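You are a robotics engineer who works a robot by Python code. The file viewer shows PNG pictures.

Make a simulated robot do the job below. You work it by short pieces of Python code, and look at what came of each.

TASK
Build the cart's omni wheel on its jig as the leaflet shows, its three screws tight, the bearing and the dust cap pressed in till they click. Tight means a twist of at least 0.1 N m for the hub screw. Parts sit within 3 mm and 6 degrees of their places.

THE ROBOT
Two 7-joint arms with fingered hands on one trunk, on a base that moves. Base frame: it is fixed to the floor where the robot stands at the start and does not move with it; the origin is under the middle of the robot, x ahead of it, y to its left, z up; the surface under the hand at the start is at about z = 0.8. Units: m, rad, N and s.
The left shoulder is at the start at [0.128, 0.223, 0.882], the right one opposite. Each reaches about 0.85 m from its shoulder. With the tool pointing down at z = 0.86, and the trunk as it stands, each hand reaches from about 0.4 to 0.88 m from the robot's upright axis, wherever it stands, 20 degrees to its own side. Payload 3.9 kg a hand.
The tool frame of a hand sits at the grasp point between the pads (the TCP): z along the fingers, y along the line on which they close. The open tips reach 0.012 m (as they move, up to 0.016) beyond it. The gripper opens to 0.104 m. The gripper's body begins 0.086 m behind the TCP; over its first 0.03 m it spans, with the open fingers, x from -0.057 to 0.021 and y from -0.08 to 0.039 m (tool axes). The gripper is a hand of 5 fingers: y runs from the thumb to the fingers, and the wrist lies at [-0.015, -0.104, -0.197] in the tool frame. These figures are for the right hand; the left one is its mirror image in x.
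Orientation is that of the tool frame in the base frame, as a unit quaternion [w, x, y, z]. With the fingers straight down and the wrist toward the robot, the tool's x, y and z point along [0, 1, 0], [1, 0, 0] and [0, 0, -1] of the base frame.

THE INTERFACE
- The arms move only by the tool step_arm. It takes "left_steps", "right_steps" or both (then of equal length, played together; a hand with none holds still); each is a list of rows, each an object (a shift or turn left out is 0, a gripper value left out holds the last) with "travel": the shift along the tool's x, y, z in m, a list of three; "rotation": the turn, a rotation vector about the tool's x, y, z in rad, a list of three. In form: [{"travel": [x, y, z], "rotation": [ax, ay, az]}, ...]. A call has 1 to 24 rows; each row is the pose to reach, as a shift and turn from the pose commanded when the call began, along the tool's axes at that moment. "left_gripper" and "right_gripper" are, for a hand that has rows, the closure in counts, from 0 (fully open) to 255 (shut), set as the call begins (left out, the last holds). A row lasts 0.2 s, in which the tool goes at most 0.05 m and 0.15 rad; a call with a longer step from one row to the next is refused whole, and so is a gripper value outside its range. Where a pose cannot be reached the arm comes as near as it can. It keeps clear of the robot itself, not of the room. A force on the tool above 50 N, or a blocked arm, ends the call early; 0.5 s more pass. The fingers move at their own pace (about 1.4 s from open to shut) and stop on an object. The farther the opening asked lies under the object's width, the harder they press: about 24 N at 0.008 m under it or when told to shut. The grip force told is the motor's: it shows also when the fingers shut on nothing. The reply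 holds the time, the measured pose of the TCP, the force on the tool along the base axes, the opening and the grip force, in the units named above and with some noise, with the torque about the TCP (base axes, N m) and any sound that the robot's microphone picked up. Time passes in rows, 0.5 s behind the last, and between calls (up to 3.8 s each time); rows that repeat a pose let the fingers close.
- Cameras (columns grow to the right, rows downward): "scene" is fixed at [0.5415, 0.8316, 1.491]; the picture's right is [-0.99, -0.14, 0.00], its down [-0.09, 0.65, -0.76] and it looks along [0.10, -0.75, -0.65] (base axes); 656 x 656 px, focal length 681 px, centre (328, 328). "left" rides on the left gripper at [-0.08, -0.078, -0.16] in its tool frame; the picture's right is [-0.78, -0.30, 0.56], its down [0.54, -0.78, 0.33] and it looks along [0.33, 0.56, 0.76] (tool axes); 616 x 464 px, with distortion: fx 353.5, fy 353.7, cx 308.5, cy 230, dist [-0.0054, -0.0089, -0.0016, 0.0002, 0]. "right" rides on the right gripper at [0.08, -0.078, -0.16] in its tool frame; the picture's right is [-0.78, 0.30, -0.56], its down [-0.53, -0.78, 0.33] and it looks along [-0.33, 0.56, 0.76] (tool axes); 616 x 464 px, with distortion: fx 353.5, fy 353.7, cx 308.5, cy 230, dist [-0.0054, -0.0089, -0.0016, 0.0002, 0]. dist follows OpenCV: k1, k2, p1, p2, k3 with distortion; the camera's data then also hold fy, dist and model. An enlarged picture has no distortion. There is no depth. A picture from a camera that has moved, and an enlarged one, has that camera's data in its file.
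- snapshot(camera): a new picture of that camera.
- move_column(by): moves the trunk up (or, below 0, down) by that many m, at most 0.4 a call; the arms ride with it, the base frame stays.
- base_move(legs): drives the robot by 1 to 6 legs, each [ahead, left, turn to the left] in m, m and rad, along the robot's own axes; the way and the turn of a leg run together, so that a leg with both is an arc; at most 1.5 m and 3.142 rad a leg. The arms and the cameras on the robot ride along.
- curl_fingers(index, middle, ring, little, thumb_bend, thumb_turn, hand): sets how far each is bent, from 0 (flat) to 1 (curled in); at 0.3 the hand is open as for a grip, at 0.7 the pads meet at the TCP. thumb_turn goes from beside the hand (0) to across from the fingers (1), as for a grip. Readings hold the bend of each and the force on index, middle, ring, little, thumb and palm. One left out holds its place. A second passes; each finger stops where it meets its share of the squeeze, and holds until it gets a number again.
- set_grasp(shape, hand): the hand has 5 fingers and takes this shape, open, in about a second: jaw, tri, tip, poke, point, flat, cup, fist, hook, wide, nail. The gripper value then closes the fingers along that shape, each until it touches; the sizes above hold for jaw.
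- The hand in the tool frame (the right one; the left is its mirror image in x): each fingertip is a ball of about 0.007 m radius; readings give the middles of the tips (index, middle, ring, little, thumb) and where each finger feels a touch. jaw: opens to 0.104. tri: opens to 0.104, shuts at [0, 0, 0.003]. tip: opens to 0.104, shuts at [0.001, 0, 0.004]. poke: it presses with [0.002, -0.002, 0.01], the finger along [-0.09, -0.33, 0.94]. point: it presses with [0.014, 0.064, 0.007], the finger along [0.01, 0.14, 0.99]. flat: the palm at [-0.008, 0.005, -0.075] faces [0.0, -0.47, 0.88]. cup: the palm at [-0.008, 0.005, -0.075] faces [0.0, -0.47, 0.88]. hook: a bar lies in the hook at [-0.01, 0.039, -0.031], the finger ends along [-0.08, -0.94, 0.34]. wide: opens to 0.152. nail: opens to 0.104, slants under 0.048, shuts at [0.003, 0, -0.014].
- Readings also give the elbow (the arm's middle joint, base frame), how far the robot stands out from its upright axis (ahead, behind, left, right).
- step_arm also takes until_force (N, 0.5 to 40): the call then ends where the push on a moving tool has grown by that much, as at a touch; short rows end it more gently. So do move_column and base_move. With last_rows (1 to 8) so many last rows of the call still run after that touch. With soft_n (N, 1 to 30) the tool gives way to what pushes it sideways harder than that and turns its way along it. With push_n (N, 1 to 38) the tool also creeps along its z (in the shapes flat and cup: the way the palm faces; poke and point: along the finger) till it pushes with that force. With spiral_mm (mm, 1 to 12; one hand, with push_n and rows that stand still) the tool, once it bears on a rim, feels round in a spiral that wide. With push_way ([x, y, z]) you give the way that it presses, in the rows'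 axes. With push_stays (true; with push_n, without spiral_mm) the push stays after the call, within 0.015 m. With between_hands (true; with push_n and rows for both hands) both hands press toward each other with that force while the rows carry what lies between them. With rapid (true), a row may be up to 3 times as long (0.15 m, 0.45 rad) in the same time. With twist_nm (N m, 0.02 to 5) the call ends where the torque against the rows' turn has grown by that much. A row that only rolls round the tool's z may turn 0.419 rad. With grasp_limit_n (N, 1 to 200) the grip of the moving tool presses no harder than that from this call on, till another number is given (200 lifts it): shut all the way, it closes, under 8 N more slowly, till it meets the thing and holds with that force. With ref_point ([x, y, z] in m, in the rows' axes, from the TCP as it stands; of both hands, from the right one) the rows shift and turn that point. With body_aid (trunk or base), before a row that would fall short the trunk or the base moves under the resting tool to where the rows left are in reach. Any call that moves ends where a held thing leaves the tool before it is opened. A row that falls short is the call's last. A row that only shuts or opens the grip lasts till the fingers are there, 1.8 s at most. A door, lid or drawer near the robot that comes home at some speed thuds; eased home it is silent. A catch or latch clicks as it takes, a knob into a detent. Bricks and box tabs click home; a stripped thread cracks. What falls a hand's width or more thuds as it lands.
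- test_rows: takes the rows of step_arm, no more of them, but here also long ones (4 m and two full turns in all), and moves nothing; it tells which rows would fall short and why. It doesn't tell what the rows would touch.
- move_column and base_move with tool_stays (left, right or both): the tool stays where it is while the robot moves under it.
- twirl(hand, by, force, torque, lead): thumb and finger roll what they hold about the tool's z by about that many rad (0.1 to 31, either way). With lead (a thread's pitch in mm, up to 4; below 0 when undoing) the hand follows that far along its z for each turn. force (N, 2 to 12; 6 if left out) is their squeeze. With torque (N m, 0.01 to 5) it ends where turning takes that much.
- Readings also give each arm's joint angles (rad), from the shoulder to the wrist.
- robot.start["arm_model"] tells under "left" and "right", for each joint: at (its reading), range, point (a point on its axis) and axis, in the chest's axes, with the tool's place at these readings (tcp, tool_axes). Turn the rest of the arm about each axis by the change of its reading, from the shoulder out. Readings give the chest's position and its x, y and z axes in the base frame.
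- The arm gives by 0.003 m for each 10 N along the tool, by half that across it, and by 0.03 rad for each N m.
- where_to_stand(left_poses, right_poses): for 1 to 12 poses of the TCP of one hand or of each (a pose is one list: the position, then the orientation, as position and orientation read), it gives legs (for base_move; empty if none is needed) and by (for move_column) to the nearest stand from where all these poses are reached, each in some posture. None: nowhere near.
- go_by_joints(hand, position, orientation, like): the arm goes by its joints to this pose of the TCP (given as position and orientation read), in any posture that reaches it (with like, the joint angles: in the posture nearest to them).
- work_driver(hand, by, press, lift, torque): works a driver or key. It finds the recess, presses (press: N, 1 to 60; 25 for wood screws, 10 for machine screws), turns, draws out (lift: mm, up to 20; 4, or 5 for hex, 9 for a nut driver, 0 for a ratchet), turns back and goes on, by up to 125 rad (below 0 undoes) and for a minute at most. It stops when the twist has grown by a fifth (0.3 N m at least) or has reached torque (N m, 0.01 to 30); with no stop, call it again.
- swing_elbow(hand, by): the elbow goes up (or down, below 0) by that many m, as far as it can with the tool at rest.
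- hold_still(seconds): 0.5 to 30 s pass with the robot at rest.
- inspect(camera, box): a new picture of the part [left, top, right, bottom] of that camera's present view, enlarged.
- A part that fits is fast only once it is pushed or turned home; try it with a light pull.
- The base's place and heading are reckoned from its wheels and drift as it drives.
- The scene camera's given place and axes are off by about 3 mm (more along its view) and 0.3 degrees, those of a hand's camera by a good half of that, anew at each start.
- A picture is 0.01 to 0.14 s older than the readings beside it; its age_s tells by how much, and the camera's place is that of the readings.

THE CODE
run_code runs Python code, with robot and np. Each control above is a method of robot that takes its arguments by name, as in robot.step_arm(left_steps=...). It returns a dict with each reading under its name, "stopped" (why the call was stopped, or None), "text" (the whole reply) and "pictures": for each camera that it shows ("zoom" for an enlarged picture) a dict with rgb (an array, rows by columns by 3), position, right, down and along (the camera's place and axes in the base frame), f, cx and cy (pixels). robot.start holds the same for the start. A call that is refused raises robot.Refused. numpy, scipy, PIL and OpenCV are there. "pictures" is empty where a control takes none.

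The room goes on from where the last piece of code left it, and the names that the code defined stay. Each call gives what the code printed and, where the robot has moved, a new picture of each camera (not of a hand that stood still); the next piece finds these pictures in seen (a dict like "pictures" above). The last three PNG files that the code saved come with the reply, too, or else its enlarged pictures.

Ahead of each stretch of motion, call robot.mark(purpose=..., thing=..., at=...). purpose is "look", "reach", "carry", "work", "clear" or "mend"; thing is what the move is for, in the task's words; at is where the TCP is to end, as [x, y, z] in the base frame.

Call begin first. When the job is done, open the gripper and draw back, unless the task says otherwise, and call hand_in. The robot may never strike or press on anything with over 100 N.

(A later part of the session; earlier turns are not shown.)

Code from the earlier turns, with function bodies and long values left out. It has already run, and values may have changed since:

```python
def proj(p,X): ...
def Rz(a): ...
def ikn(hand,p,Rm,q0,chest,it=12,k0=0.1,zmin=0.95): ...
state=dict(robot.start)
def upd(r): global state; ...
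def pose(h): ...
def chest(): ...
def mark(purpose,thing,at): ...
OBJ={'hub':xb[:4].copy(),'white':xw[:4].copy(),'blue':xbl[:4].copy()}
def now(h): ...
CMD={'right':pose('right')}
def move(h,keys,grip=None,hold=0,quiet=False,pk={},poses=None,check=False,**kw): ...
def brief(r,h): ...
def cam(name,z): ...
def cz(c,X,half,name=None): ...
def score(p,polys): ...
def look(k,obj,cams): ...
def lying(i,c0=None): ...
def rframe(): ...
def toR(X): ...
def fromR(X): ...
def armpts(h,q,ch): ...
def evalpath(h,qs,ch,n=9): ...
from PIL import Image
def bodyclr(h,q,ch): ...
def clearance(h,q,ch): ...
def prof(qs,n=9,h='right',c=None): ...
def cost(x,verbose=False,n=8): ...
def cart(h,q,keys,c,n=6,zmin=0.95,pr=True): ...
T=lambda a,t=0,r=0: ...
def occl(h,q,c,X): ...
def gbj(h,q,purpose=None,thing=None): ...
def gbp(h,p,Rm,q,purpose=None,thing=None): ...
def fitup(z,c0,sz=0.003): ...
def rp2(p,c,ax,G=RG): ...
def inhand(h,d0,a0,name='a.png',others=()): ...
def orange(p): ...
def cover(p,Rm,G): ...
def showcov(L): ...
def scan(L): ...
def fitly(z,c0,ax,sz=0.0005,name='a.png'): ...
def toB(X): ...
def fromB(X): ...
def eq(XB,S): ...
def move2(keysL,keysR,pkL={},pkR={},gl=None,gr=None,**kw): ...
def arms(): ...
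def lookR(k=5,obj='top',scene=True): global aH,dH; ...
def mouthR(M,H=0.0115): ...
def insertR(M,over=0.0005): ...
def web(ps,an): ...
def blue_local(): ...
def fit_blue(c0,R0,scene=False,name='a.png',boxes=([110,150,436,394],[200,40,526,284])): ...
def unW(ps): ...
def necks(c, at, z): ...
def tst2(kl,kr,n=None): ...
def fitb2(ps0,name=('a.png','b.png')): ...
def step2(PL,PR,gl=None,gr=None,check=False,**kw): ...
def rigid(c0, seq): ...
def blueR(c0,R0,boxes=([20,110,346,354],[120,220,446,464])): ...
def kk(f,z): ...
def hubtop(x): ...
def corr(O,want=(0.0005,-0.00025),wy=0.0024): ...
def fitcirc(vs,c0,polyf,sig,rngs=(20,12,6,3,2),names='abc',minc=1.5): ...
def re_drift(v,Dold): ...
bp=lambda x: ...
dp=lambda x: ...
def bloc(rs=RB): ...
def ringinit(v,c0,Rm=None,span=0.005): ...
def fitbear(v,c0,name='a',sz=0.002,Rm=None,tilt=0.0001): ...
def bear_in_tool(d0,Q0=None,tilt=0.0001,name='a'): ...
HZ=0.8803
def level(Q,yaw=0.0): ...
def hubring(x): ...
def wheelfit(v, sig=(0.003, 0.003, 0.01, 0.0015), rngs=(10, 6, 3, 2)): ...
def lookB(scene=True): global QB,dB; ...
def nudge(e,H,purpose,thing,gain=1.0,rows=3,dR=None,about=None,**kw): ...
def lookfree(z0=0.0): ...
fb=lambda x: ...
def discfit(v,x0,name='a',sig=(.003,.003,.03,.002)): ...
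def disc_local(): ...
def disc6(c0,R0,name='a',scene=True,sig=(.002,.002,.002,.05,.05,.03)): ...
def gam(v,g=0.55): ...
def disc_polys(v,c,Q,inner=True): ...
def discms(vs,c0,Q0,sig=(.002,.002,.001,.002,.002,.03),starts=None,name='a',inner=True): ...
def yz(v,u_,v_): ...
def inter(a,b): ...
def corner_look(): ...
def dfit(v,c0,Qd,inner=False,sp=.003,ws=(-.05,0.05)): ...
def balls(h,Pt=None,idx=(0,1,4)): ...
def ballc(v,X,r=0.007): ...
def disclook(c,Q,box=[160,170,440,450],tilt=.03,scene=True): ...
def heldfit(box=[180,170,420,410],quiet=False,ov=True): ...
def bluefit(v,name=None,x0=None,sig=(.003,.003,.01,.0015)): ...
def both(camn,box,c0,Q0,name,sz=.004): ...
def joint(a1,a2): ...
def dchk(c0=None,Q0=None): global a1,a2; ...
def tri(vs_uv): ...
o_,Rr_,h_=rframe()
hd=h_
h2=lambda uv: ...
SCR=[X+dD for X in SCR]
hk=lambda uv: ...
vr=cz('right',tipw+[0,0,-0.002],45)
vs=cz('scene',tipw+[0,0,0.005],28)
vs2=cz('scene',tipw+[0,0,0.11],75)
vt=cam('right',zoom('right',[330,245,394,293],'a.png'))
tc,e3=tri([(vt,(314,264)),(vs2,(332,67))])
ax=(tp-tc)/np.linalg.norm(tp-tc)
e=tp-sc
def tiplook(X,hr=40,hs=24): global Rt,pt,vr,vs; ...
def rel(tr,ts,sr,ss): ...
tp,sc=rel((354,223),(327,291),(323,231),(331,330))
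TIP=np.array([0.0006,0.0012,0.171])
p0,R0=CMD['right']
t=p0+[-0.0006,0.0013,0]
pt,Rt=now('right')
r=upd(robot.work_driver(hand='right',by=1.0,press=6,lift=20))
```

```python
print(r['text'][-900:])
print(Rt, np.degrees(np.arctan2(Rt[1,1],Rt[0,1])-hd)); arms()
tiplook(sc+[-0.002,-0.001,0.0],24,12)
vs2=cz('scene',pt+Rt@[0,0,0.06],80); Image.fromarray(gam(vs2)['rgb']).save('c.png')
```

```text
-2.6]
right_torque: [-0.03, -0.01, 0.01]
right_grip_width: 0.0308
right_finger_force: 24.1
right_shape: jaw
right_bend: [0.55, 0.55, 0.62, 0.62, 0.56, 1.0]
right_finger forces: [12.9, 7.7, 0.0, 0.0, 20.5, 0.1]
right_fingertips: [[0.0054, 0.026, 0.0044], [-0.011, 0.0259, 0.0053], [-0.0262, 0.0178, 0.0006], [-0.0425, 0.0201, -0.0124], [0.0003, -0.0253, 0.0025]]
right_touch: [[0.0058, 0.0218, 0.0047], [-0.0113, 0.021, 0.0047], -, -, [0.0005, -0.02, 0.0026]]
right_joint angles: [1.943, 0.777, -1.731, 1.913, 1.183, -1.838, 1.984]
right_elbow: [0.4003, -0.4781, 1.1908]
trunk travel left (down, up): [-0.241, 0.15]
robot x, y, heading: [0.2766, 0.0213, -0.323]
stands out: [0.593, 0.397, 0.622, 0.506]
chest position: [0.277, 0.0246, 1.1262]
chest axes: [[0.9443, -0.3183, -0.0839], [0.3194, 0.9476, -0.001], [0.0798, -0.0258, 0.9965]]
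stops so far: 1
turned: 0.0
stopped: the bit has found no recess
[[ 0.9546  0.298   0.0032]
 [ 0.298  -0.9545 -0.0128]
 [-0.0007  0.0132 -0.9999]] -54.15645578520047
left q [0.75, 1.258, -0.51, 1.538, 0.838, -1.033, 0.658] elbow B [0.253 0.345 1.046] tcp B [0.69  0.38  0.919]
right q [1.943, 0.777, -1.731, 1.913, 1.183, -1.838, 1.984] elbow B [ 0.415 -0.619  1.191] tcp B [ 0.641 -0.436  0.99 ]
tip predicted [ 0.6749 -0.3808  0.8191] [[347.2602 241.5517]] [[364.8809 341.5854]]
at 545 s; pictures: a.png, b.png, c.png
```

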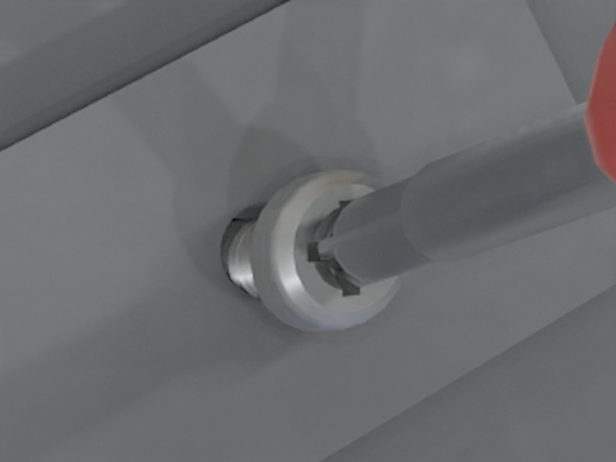

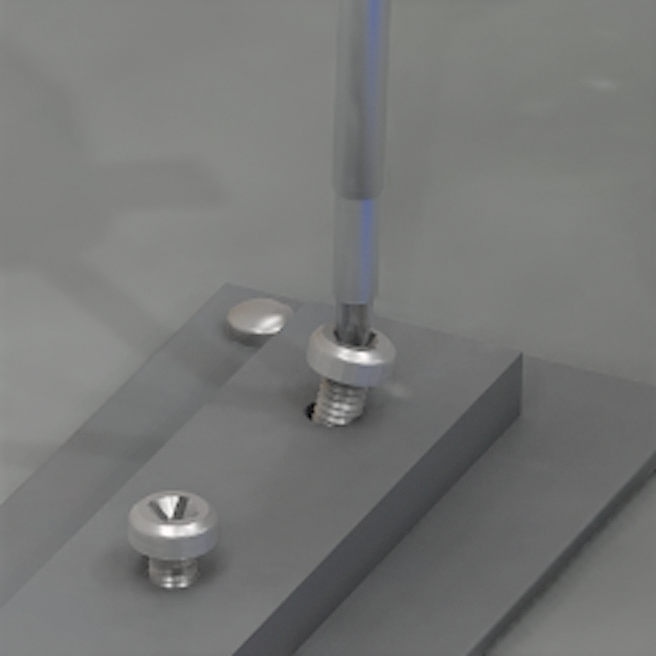

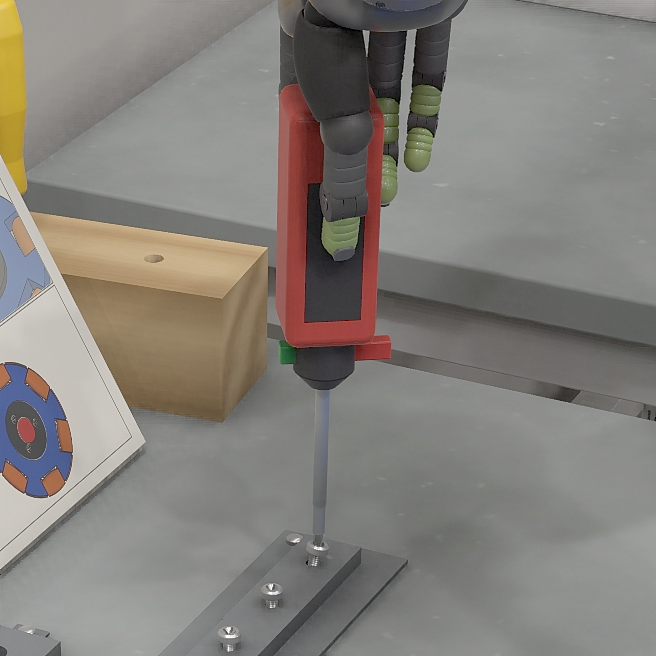

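```python
hd_,e1=tri([(vr,(348,247)),(vs,(353,340))]); ho,e2=tri([(vr,(260,253)),(vs,(332,412))]); print(hd_,e1,ho,e2,(hd_-ho)*1e3)
e=hd_-ho; p0,R0=CMD['right']; t=p0-np.r_[e[:2],0]
mark('work','screw',t+[0,0,0.02])
r=move('right',None,poses=[(t,R0),(t+[0,0,0.002],R0),(t+[0,0,0.006],R0),(t+[0,0,0.012],R0),(t+[0,0,0.018],R0)])
tiplook(sc+[0,0,0.012],30,18)
```

```text
[ 0.6755 -0.3801  0.8199] [0.82, 0.82] [ 0.6781 -0.3785  0.8104] [0.46, 0.46] [-2.6089 -1.6146  9.4951]
t=546.0 stop= p=[ 0.6762 -0.3751  1.0065] F=[0.7, 0.2, -2.2] T=[0.01, 0.02, 0.02] w=0.0308 gf=24.3 ff=[13.0, 7.6, 0.0, 0.1, 20.5, 0.1]
   | right_touch: [[0.0052, 0.0214, 0.005], [-0.0108, 0.0209, 0.0048], -, -, [-0.0006, -0.0194, 0.0028]]
   | stops so far: 1
tip predicted [ 0.678  -0.3791  0.8351] [[339.8047 234.2962]] [[340.9245 310.6912]]
at 546 s; pictures: scene, right, a.png, b.png
```

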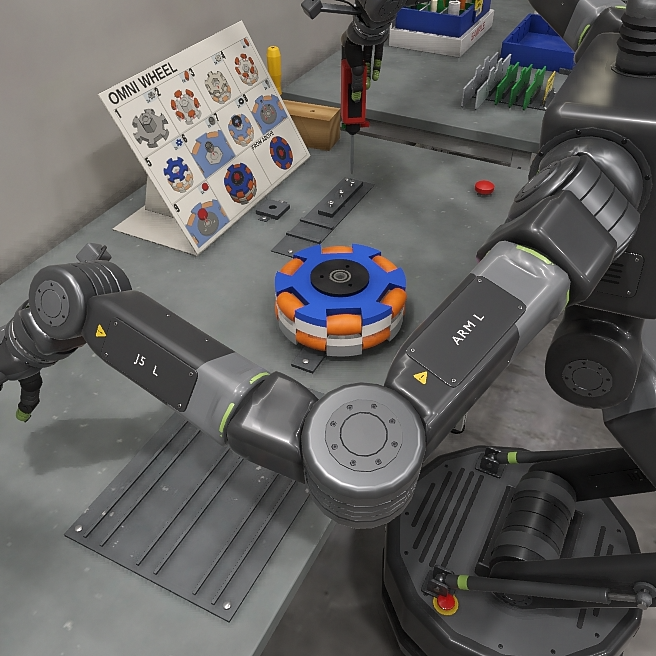

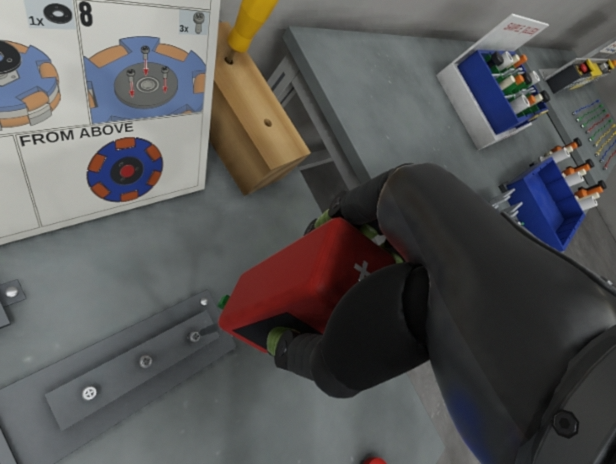

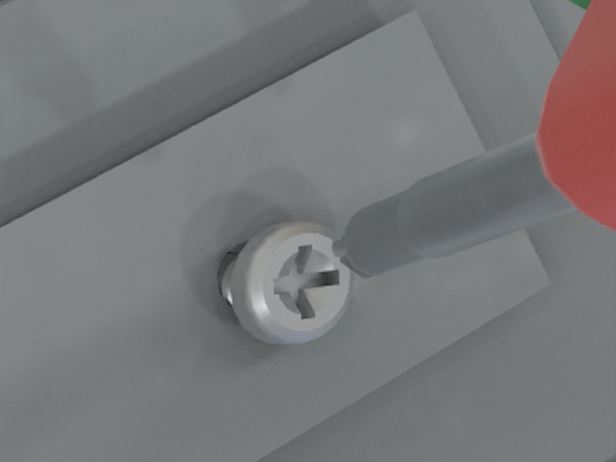

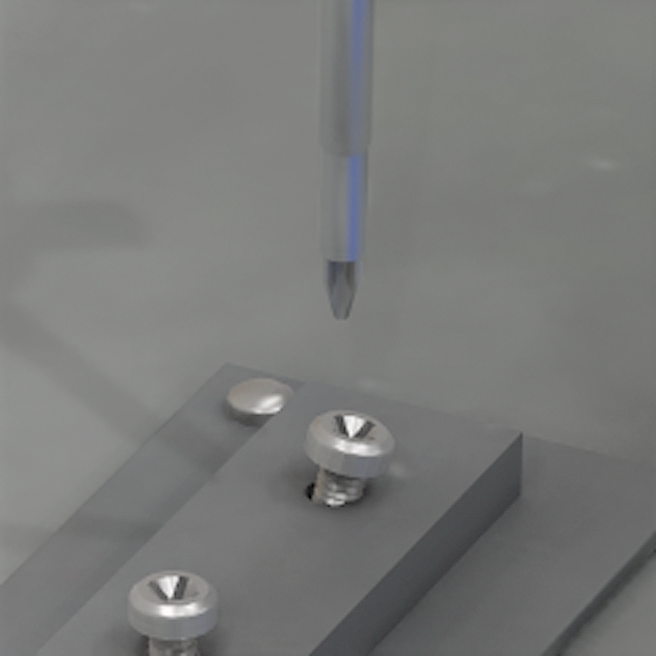

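```python
def czavg(c,X,half,n=6):
    vv=[cz(c,X,half) for _ in range(n)]; v=dict(vv[0]); v['rgb']=np.mean([a['rgb'].astype(float) for a in vv],0).astype(np.uint8); return v
def stretch(v,lo=1,hi=99.5):
    a=v['rgb'].astype(float); l,h=np.percentile(a,lo),np.percentile(a,hi); return (np.clip((a-l)/(h-l),0,1)**0.8*255).astype(np.uint8)
def rect(v,c,half=0.008,n=400,Q=None):
    # top view of the plane through c, robot axes: up = ahead, left = left
    Q=Rr_ if Q is None else Q
    s=np.linspace(half,-half,n); A,B=np.meshgrid(s,s,indexing='ij')
    X=c+A.reshape(-1,1)*Q[:,0]+B.reshape(-1,1)*Q[:,1]; uv=proj(v,X).astype(np.float32)
    import cv2
    return cv2.remap(stretch(v),uv[:,0].reshape(n,n),uv[:,1].reshape(n,n),cv2.INTER_CUBIC)
ims=[rect(czavg('right',X,20,3),X) for X in (SCR[0],SCR[1],hd_)]
Image.fromarray(np.hstack(ims)).save('a.png')
tw=pt+Rt@TIP
Image.fromarray(stretch(czavg('scene',tw+[0,0,0.003],7))).save('b.png')
Image.fromarray(stretch(czavg('right',tw+[0,0,0.003],10))).save('c.png')
```

```text
at 546 s; pictures: a.png, b.png, c.png
```

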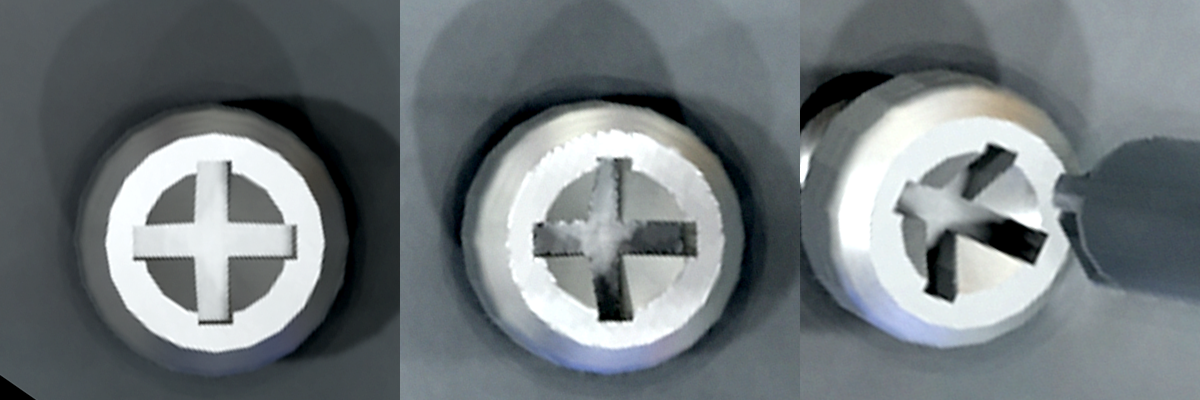

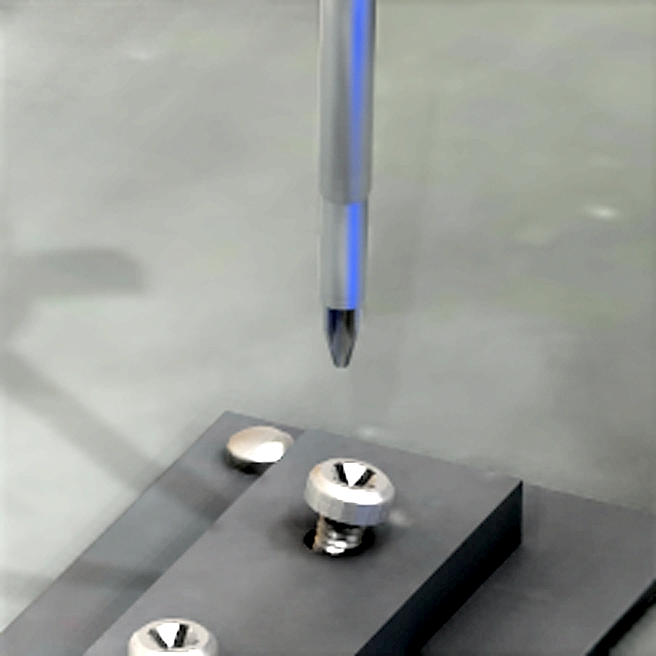

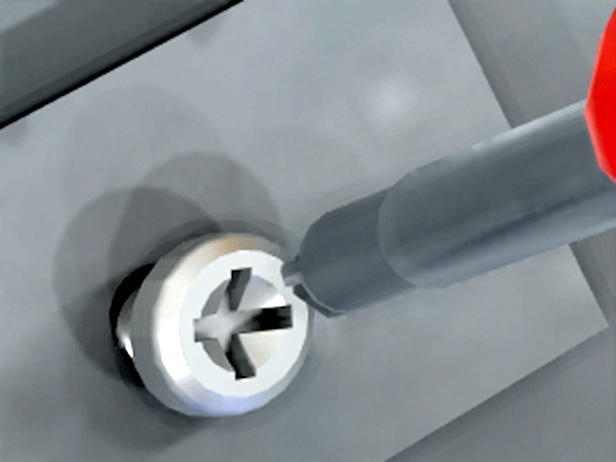

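```python
tp,hd_=rel((343,249),(341,318),(307,281),(354,427))
ho,e2=tri([(vr,(256,284)),(vs,(335,494))]); print('hole',ho,e2,'head-hole',(hd_-ho)*1e3)
p0,R0=CMD['right']
A_=np.r_[(hd_*0.65+ho*0.35)[:2],hd_[2]+0.002]; B_=np.r_[(hd_*0.5+ho*0.5)[:2],hd_[2]-0.0015]; C_=np.r_[ho[:2],hd_[2]-0.003]; D_=np.r_[ho[:2],hd_[2]-0.006]
ps=[(p0+X-tp,R0) for X in (A_+[0,0,0.004],A_,B_,C_,D_)]
mark('work','screw',ps[-2][0])
r=move('right',None,poses=ps[:2])
tiplook(hd_+[0,0,0.002],24,12)
```

```text
tip [ 0.6774 -0.3784  0.8347] [0.55, 0.55] tool [0.0002 0.0003 0.1714] target [ 0.6754 -0.3787  0.8196] [0.56, 0.56] tip-target mm [ 1.9248  0.3024 15.0631]
hole [ 0.6775 -0.3779  0.8105] [0.65, 0.65] head-hole [-2.028  -0.8002  9.0741]
t=546.7 stop= p=[ 0.6744 -0.3766  0.994 ] F=[0.1, 0.9, -3.1] T=[-0.03, 0.02, 0.01] w=0.0308 gf=23.8 ff=[13.1, 7.7, 0.0, 0.1, 20.6, 0.0]
   | right_touch: [[0.0061, 0.0217, 0.005], [-0.0111, 0.021, 0.0055], -, -, [-0.0007, -0.021, 0.0031]]
   | stops so far: 1
tip predicted [ 0.6759 -0.3787  0.8227] [[309.1602 228.6517]] [[339.1875 323.2562]]
at 547 s; pictures: scene, right, a.png, b.png
```

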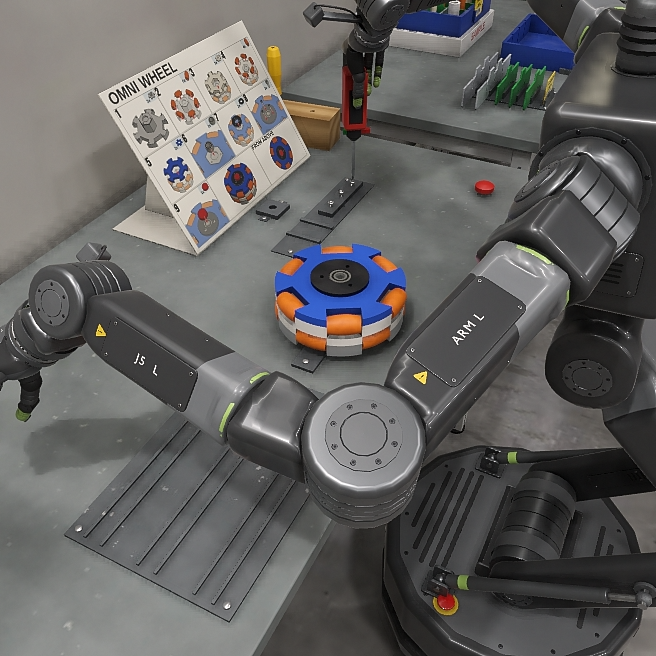

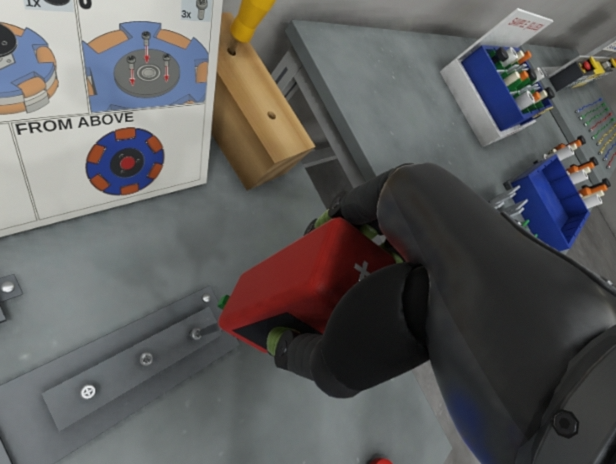

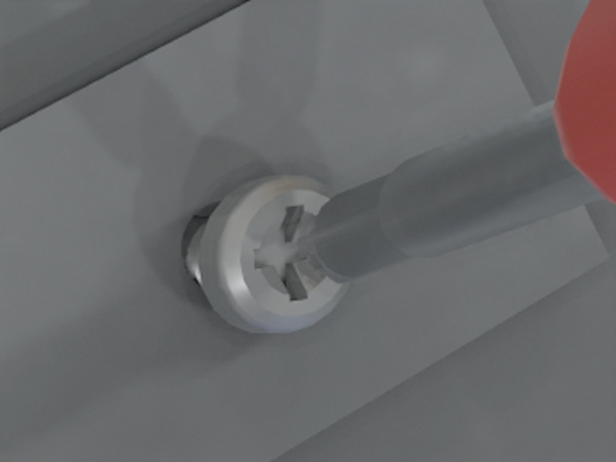

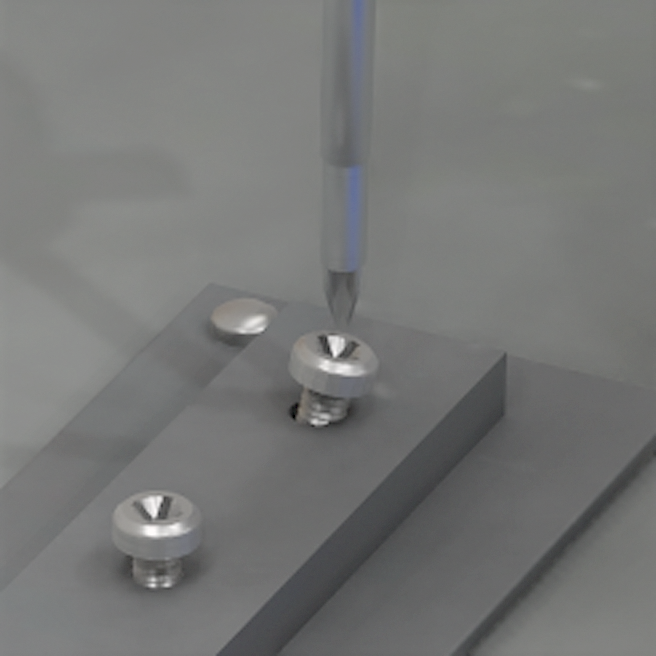

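```python
tp,hd_=rel((305,243),(342,329),(295,252),(337,347))
ho=np.r_[(hd_+[0.002,0.0008,0])[:2],0.8105]
p0,R0=CMD['right']
B_=np.r_[(hd_*0.7+ho*0.3)[:2],hd_[2]-0.001]; C_=np.r_[ho[:2],hd_[2]-0.003]; D_=np.r_[ho[:2],hd_[2]-0.005]; E_=np.r_[ho[:2],hd_[2]-0.007]
ps=[(p0+X-tp,R0) for X in (B_,C_,D_,E_)]
mark('work','screw',ps[-2][0])
r=move('right',None,poses=ps,until_force=4)
tiplook(hd_+[0,0,0.002],24,12)
```

```text
tip [ 0.6754 -0.3779  0.8224] [0.04, 0.04] tool [0.0004 0.0003 0.1713] target [ 0.6756 -0.3775  0.8202] [0.44, 0.44] tip-target mm [-0.1402 -0.3715  2.2059]
t=548.2 stop=stopped in row 4 (right hand): the force on the tool changed p=[ 0.6764 -0.3754  0.989 ] F=[-0.6, -0.5, -2.2] T=[0.04, -0.01, 0.02] w=0.0308 gf=24.2 ff=[13.1, 7.6, 0.1, 0.0, 20.7, 0.0]
   | right_touch: [[0.0058, 0.0226, 0.0043], [-0.0107, 0.0211, 0.0046], -, -, [0.0004, -0.0204, 0.0035]]
   | stops so far: 1
tip predicted [ 0.6784 -0.3801  0.817 ] [[283.8878 190.6463]] [[319.7154 357.8938]]
at 548 s; pictures: scene, right, a.png, b.png
```

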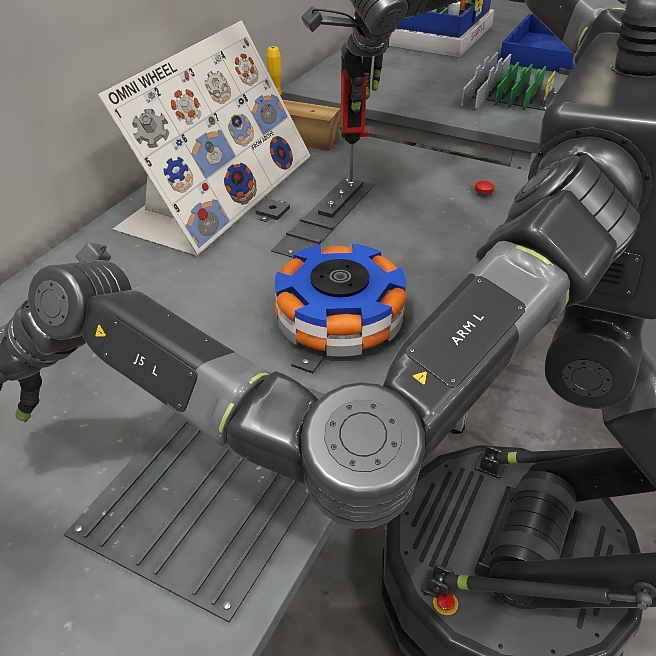

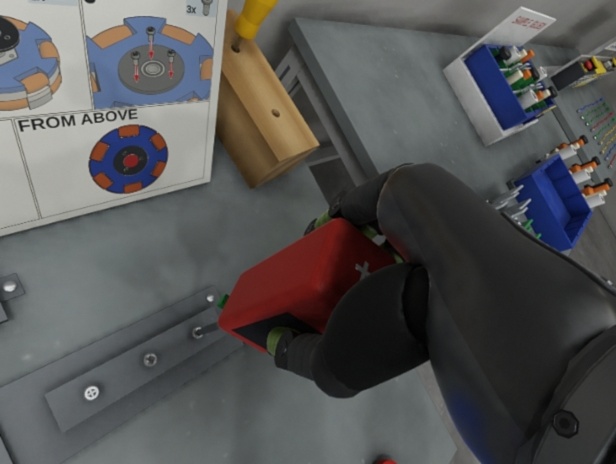

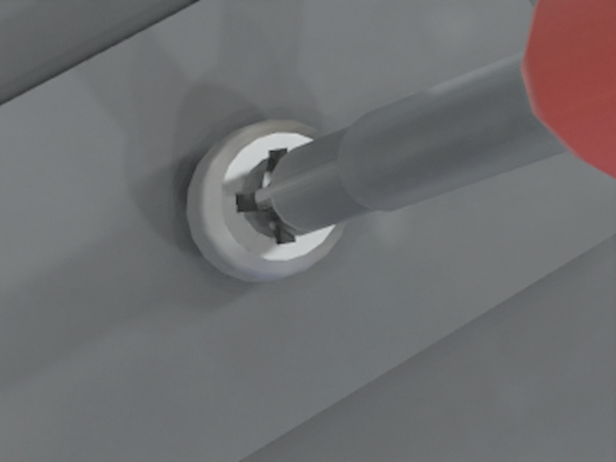

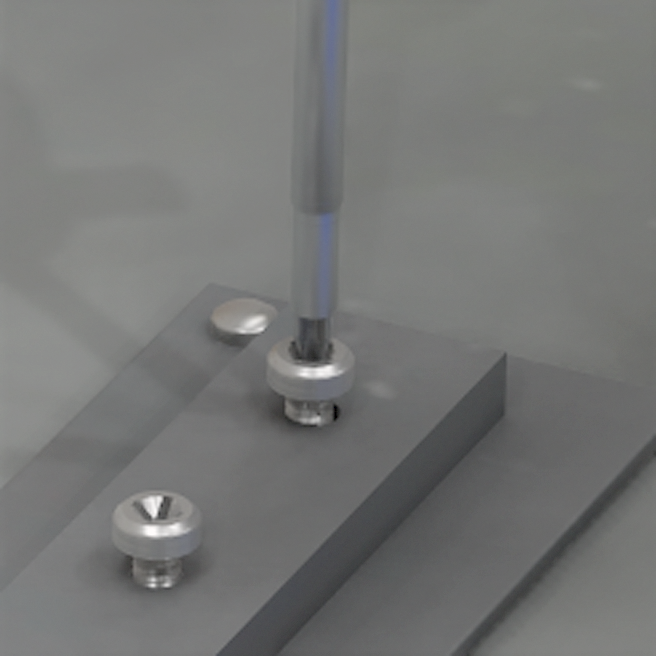

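```python
p0,R0=CMD['right']
mark('work','screw',p0)
r=move('right',None,poses=[(p0,R0)]*5,push_n=4)
pt,Rt=now('right'); print(pt+Rt@TIP); seat=cz('scene',hd_+[0,0,0.002],12); Image.fromarray(gam(seat)['rgb']).save('c.png')
p0,R0=CMD['right']; mark('work','screw',p0+[0,0,0.007])
r=move('right',None,poses=[(p0+[0,0,z],R0) for z in (0.002,0.0045,0.007)])
tiplook(hd_+[0,0,0.002],24,12)
```

```text
t=549.7 stop= p=[ 0.6762 -0.3742  0.9878] F=[-0.1, -0.4, 1.3] T=[-0.02, -0.01, -0.02] w=0.0308 gf=24.2 ff=[13.1, 7.8, 0.0, 0.1, 20.8, 0.1]
   | right_mean force: [0.06, -0.1, 0.91]
   | right_touch: [[0.0055, 0.0215, 0.005], [-0.011, 0.0211, 0.0054], -, -, [-0.0002, -0.02, 0.0029]]
   | stops so far: 1
[ 0.6762 -0.3777  0.817 ]
t=550.8 stop= p=[ 0.6758 -0.3741  0.9921] F=[0.2, 0.1, -2.2] T=[0.02, -0.01, -0.03] w=0.0308 gf=23.8 ff=[12.9, 7.6, 0.0, 0.0, 20.6, 0.1]
   | right_touch: [[0.006, 0.0222, 0.0048], [-0.0113, 0.0207, 0.0054], -, -, [-0.0001, -0.0201, 0.0031]]
   | stops so far: 1
tip predicted [ 0.676  -0.3773  0.8216] [[309.1537 234.9664]] [[336.8329 336.4451]]
at 551 s; pictures: scene, right, c.png, a.png, b.png
```

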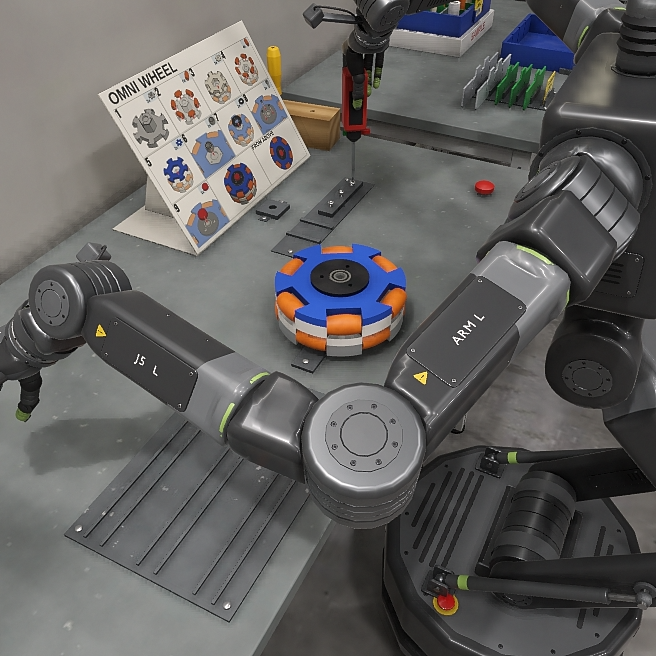

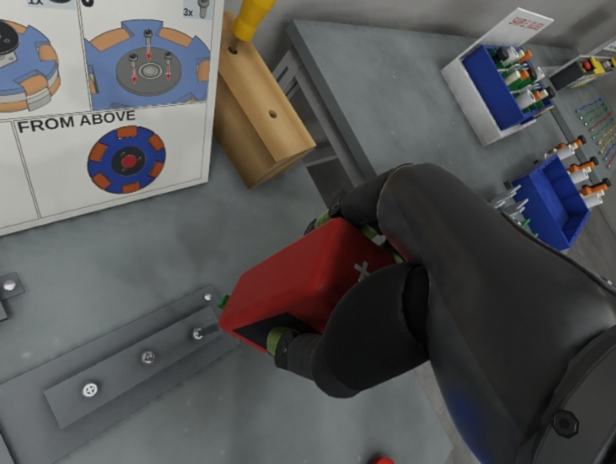

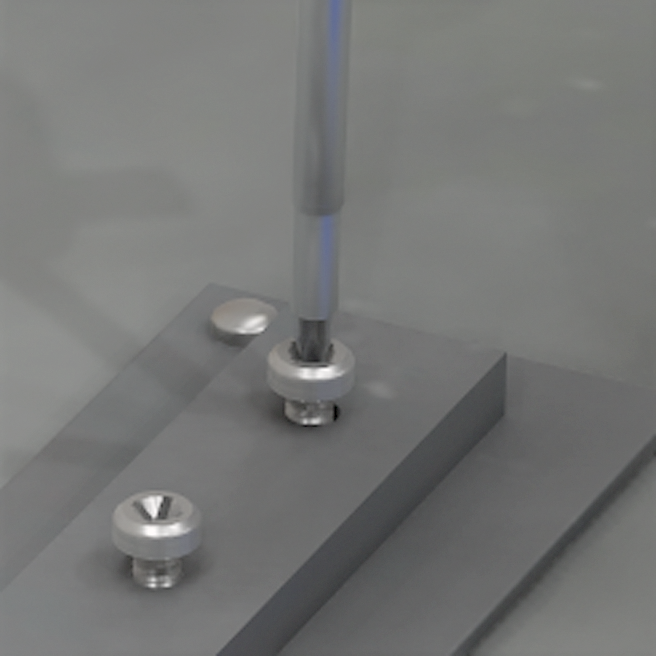

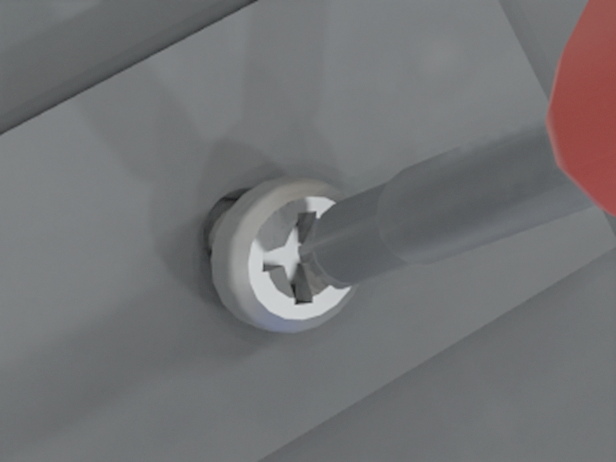

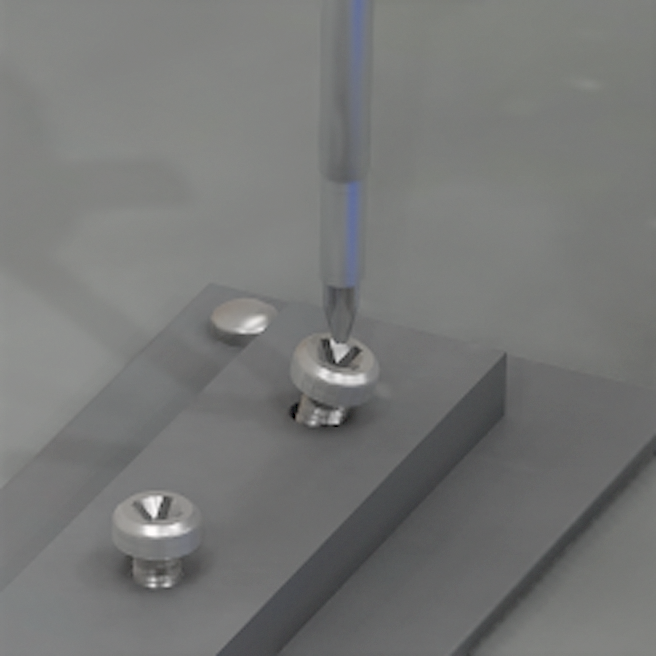

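```python
tp,hd_=rel((305,250),(340,343),(301,258),(339,352))
ho,e2=tri([(vr,(248,241)),(vs,(318,412))]); print('hole',ho,e2,'head-hole',(hd_-ho)*1e3)
p0,R0=CMD['right']
dxy=(ho-tp)[:2]*0.75
B_=np.r_[tp[:2]+dxy*0.3,hd_[2]-0.001]; C_=np.r_[tp[:2]+dxy,hd_[2]-0.003]
ps=[(p0+X-tp,R0) for X in (B_,C_,C_-[0,0,0.002],C_-[0,0,0.004],C_-[0,0,0.0055])]
mark('work','screw',ps[-2][0])
r=move('right',None,poses=ps,until_force=7)
tiplook(np.r_[ho[:2],0.822],24,12)
```

```text
tip [ 0.6755 -0.3765  0.8212] [0.04, 0.04] tool [0.0003 0.0002 0.1714] target [ 0.6753 -0.3761  0.8202] [0.25, 0.25] tip-target mm [ 0.1396 -0.3557  0.9945]
hole [ 0.6778 -0.377   0.8112] [0.32, 0.32] head-hole [-2.4993  0.8689  9.0279]
t=552.6 stop=stopped in row 5 (right hand): the force on the tool changed p=[ 0.6769 -0.375   0.9887] F=[0.0, -0.2, -1.5] T=[-0.01, -0.01, 0.0] w=0.0308 gf=23.9 ff=[13.1, 7.7, 0.1, 0.1, 20.8, 0.1]
   | right_touch: [[0.0061, 0.0218, 0.0042], [-0.0114, 0.0205, 0.004], -, -, [-0.0001, -0.0197, 0.0032]]
   | stops so far: 1
tip predicted [ 0.6776 -0.3799  0.8178] [[321.9602 215.7517]] [[341.8999 353.4698]]
at 553 s; pictures: scene, right, a.png, b.png
```

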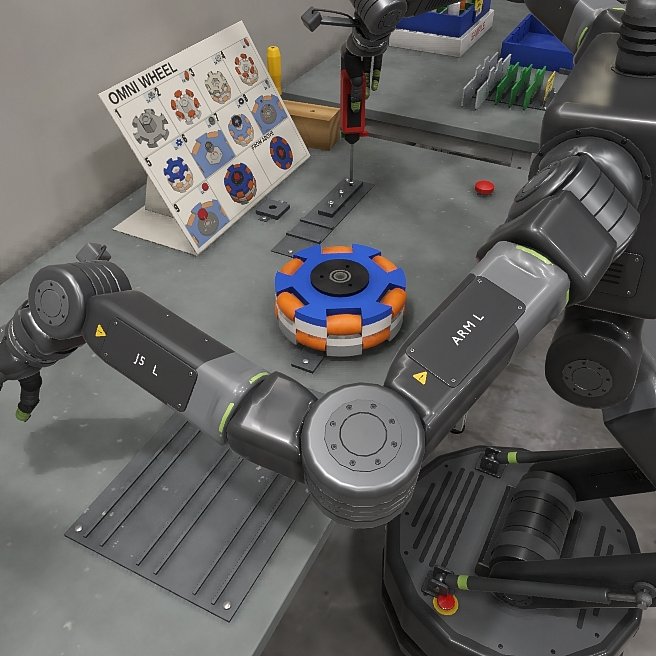

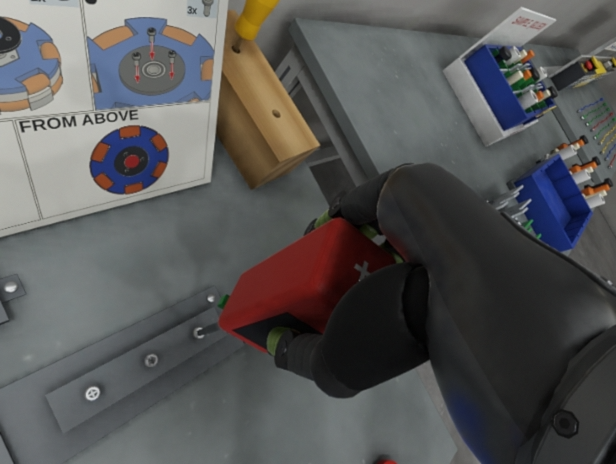

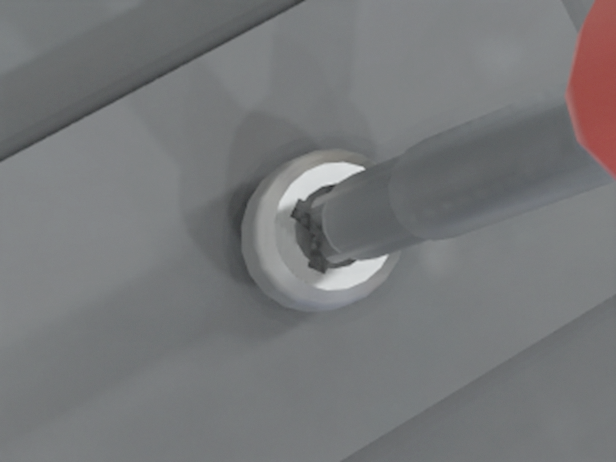

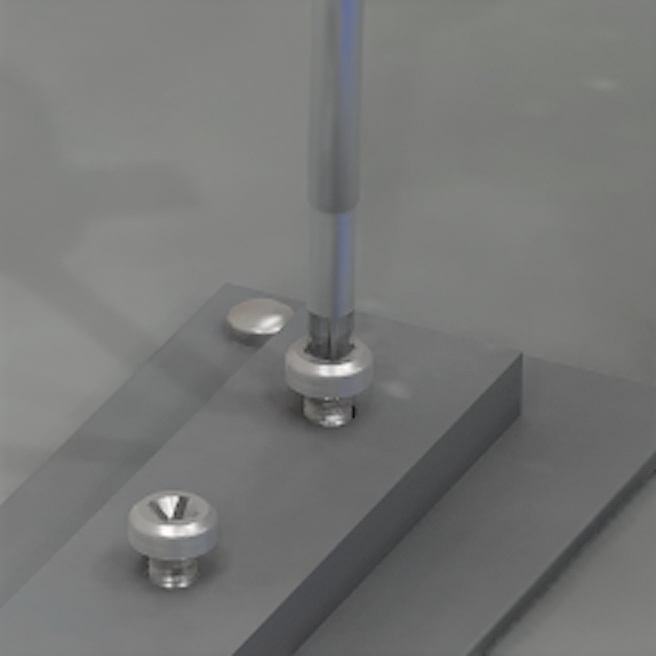

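```python
p0,R0=CMD['right']; mark('work','screw',p0+[0,0,0.0035])
r=move('right',None,poses=[(p0+[0.0005,0,z],R0) for z in (0.0012,0.0024,0.0035)])
tiplook(np.r_[ho[:2],0.822],24,12)
```

```text
t=553.3 stop= p=[ 0.6771 -0.3754  0.9913] F=[0.3, -0.2, -3.2] T=[-0.02, 0.0, -0.03] w=0.0308 gf=24.1 ff=[13.1, 7.8, 0.0, 0.0, 20.8, 0.1]
   | right_touch: [[0.0069, 0.0221, 0.0047], [-0.0099, 0.0209, 0.0044], -, -, [0.0001, -0.0195, 0.0028]]
   | stops so far: 1
tip predicted [ 0.6786 -0.3783  0.8185] [[309.1537 222.4664]] [[332.9333 353.6773]]
at 553 s; pictures: scene, a.png, b.png
```

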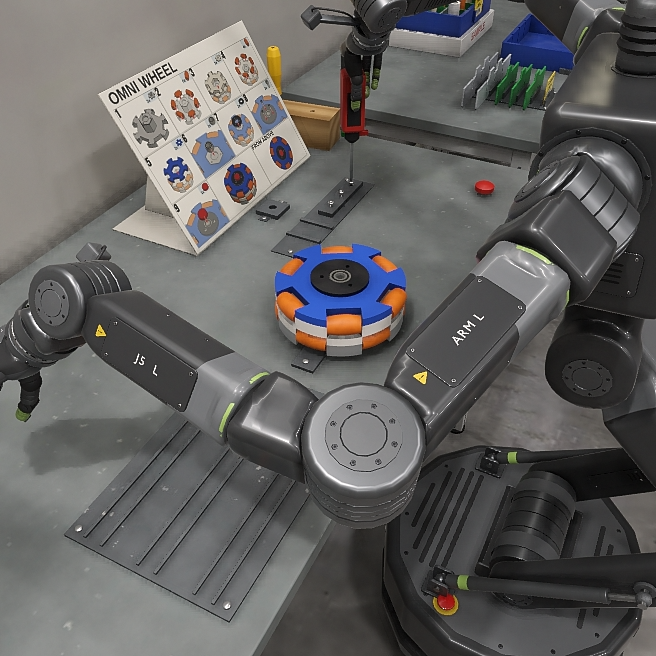

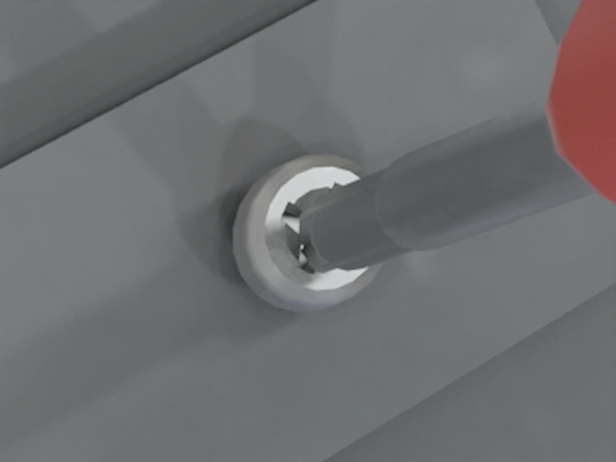

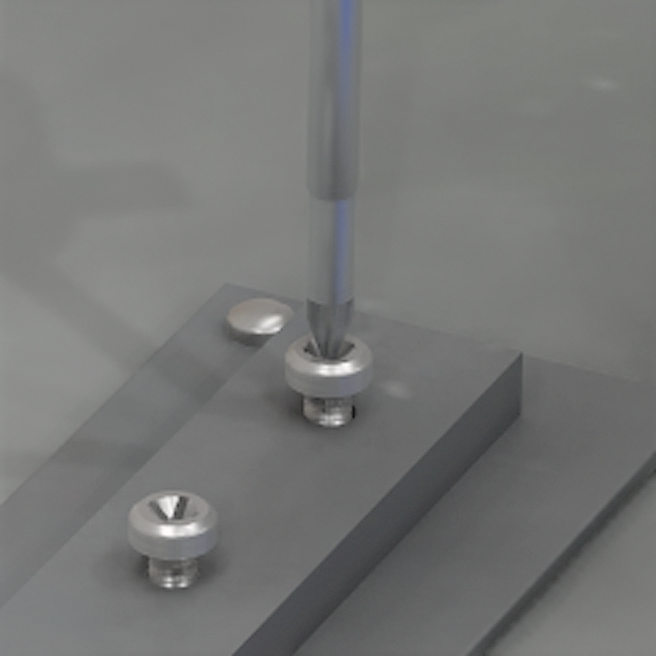

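```python
pl,Rl=pose('left'); print(toR(pl),np.degrees(np.arctan2(Rl[1,1],Rl[0,1])-hd),Rl[:,2],state['left_shape'],state['left_fingertips'],state['left_grip_width'])
hubc=np.r_[OBJ['hub'][:2],HZ+0.006]; HOLES=[hubc+Rz(OBJ['hub'][2]+0.003+k*2*np.pi/3)@[0.027,0,0] for k in range(3)]
print([toR(H) for H in HOLES],[toR(S) for S in SCR])
ql=np.array(state['left_joint angles']); ch=chest()
for n,X in [('H0',HOLES[0]+[0,0,0.012]),('H1',HOLES[1]+[0,0,0.012]),('H2',HOLES[2]+[0,0,0.012]),('S0',SCR[0]+[0,0,0.002]),('S2',SCR[2]+[0,0,0.002])]:
    for ps_ in (-30,-50,-70,-90,-110):
        q,er,pts=ikn('left',X,T(ps_),ql,ch,it=40,zmin=0.98)
        try: oc=occl('left',q,ch,X)
        except Exception as ex: oc=None
        print(n,ps_,'err %.4f'%er,q.round(2),'elbow',toR(pts[3]).round(2),oc)
```

```text
[0.5552 0.5628 0.9172] 25.11276364982773 [ 0.192   0.0209 -0.9812] tip [[0.0007, 0.0253, 0.0038], [0.0077, -0.0047, -0.0478], [0.0254, -0.0076, -0.0552], [0.036, -0.0076, -0.062], [-0.0006, -0.0259, 0.0028]] 0.0352
[array([0.3698, 0.1393, 0.8863]), array([0.323 , 0.1391, 0.8863]), array([0.3466, 0.0987, 0.8863])] [array([ 0.5081, -0.1608,  0.8195]), array([ 0.5083, -0.206 ,  0.8193]), array([ 0.5084, -0.2511,  0.8193])]
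H0 -30 err 0.0000 [ 1.2   1.02 -1.2   2.45  0.92 -1.3   0.88] elbow [0.21 0.49 1.05] None
H0 -50 err 0.0000 [ 1.14  1.07 -1.11  2.36  1.17 -1.14  0.38] elbow [0.19 0.5  1.05] None
H0 -70 err 0.0000 [ 1.14  1.06 -1.09  2.23  1.48 -1.1  -0.13] elbow [0.2  0.5  1.05] None
H0 -90 err 0.0000 [ 1.2   1.   -1.12  2.1   1.73 -1.19 -0.58] elbow [0.21 0.49 1.05] None
H0 -110 err 0.0000 [ 1.27  0.91 -1.19  1.96  1.9  -1.34 -0.95] elbow [0.24 0.47 1.05] None
H1 -30 err 0.0242 [ 1.16  1.02 -1.16  2.5   0.97 -1.36  0.89] elbow [0.21 0.49 1.04] None
H1 -50 err 0.0035 [ 1.05  1.12 -1.05  2.5   1.13 -1.17  0.46] elbow [0.17 0.51 1.04] None
H1 -70 err 0.0000 [ 1.05  1.12 -1.02  2.4   1.42 -1.11 -0.03] elbow [0.17 0.51 1.04] None
H1 -90 err 0.0000 [ 1.11  1.07 -1.06  2.27  1.69 -1.17 -0.48] elbow [0.19 0.5  1.05] None
H1 -110 err 0.0000 [ 1.2   0.99 -1.14  2.14  1.87 -1.3  -0.85] elbow [0.22 0.49 1.05] None
H2 -30 err 0.0003 [ 1.33  0.88 -1.37  2.5   0.85 -1.39  1.08] elbow [0.25 0.46 1.06] None
H2 -50 err 0.0000 [ 1.25  0.96 -1.26  2.43  1.06 -1.18  0.59] elbow [0.23 0.48 1.05] None
H2 -70 err 0.0000 [ 1.23  0.97 -1.21  2.32  1.36 -1.09  0.08] elbow [0.22 0.48 1.05] None
H2 -90 err 0.0000 [ 1.26  0.93 -1.22  2.18  1.64 -1.13 -0.4 ] elbow [0.24 0.48 1.05] None
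H2 -110 err 0.0000 [ 1.31  0.85 -1.25  2.05  1.85 -1.26 -0.8 ] elbow [0.26 0.46 1.05] None
S0 -30 err 0.0000 [ 1.43 -0.02 -1.64  1.37  0.82 -1.09  1.05] elbow [0.36 0.2  1.05] None
S0 -50 err 0.0000 [ 1.43  0.03 -1.61  1.33  1.03 -0.9   0.57] elbow [0.36 0.21 1.05] None
S0 -70 err 0.0000 [ 1.41  0.03 -1.56  1.21  1.38 -0.84 -0.04] elbow [0.36 0.21 1.05] None
S0 -90 err 0.0000 [ 1.39 -0.03 -1.49  1.01  1.69 -0.96 -0.66] elbow [0.35 0.19 1.04] None
S0 -110 err 0.0000 [ 1.4  -0.17 -1.43  0.69  1.87 -1.21 -1.2 ] elbow [0.35 0.15 1.05] None
S2 -30 err 0.0000 [ 1.38 -0.32 -1.57  0.98  0.8  -1.07  0.94] elbow [0.33 0.1  1.04] None
S2 -50 err 0.0000 [ 1.39 -0.27 -1.55  0.96  1.03 -0.91  0.47] elbow [0.34 0.12 1.04] None
S2 -70 err 0.0000 [ 1.38 -0.28 -1.49  0.82  1.36 -0.87 -0.15] elbow [0.33 0.11 1.04] None
S2 -90 err 0.0012 [ 1.43 -0.39 -1.57  0.51  1.86 -0.95 -0.83] elbow [0.33 0.08 1.06] None
S2 -110 err 0.0266 [ 1.47 -0.39 -1.7   0.46  2.16 -1.06 -1.24] elbow [0.32 0.08 1.06] None
at 553 s; pictures: none, as the robot has not moved
```

```python
from matplotlib.path import Path as _P
OCC=_P([(212,290),(236,270),(305,220),(345,180),(410,158),(470,180),(616,280),(616,464),(470,464),(428,368),(345,403),(268,365),(212,335)])
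v0=cam('right',robot.snapshot(camera='right')['pictures']['right']); pt,Rt=now('right')
def vis(P,Rm,X):
    Xs=pt+Rt@(Rm.T@(X-P)); uv=proj(v0,Xs)[0]; return uv.round(0),(15<uv[0]<600 and 15<uv[1]<450 and not OCC.contains_point(uv))
qr=np.array(state['right_joint angles'])
for XY in [(0.42,-0.42),(0.48,-0.44),(0.36,-0.40)]:
    for ps_ in (20,35,50,65):
        P=fromR((*XY,1.04)); Rm=T(ps_)
        q,er,pts=ikn('right',P,Rm,qr,ch,it=40,zmin=0.98)
        print(XY,ps_,[vis(P,Rm,X) for X in (HOLES[1],SCR[0],SCR[2])],'err %.3f'%er,q.round(2))
```

```text
Traceback (most recent call last):
  File "code253", line 1, in <module>
    from matplotlib.path import Path as _P
ModuleNotFoundError: No module named 'matplotlib'
at 553 s; pictures: none, as the robot has not moved
```

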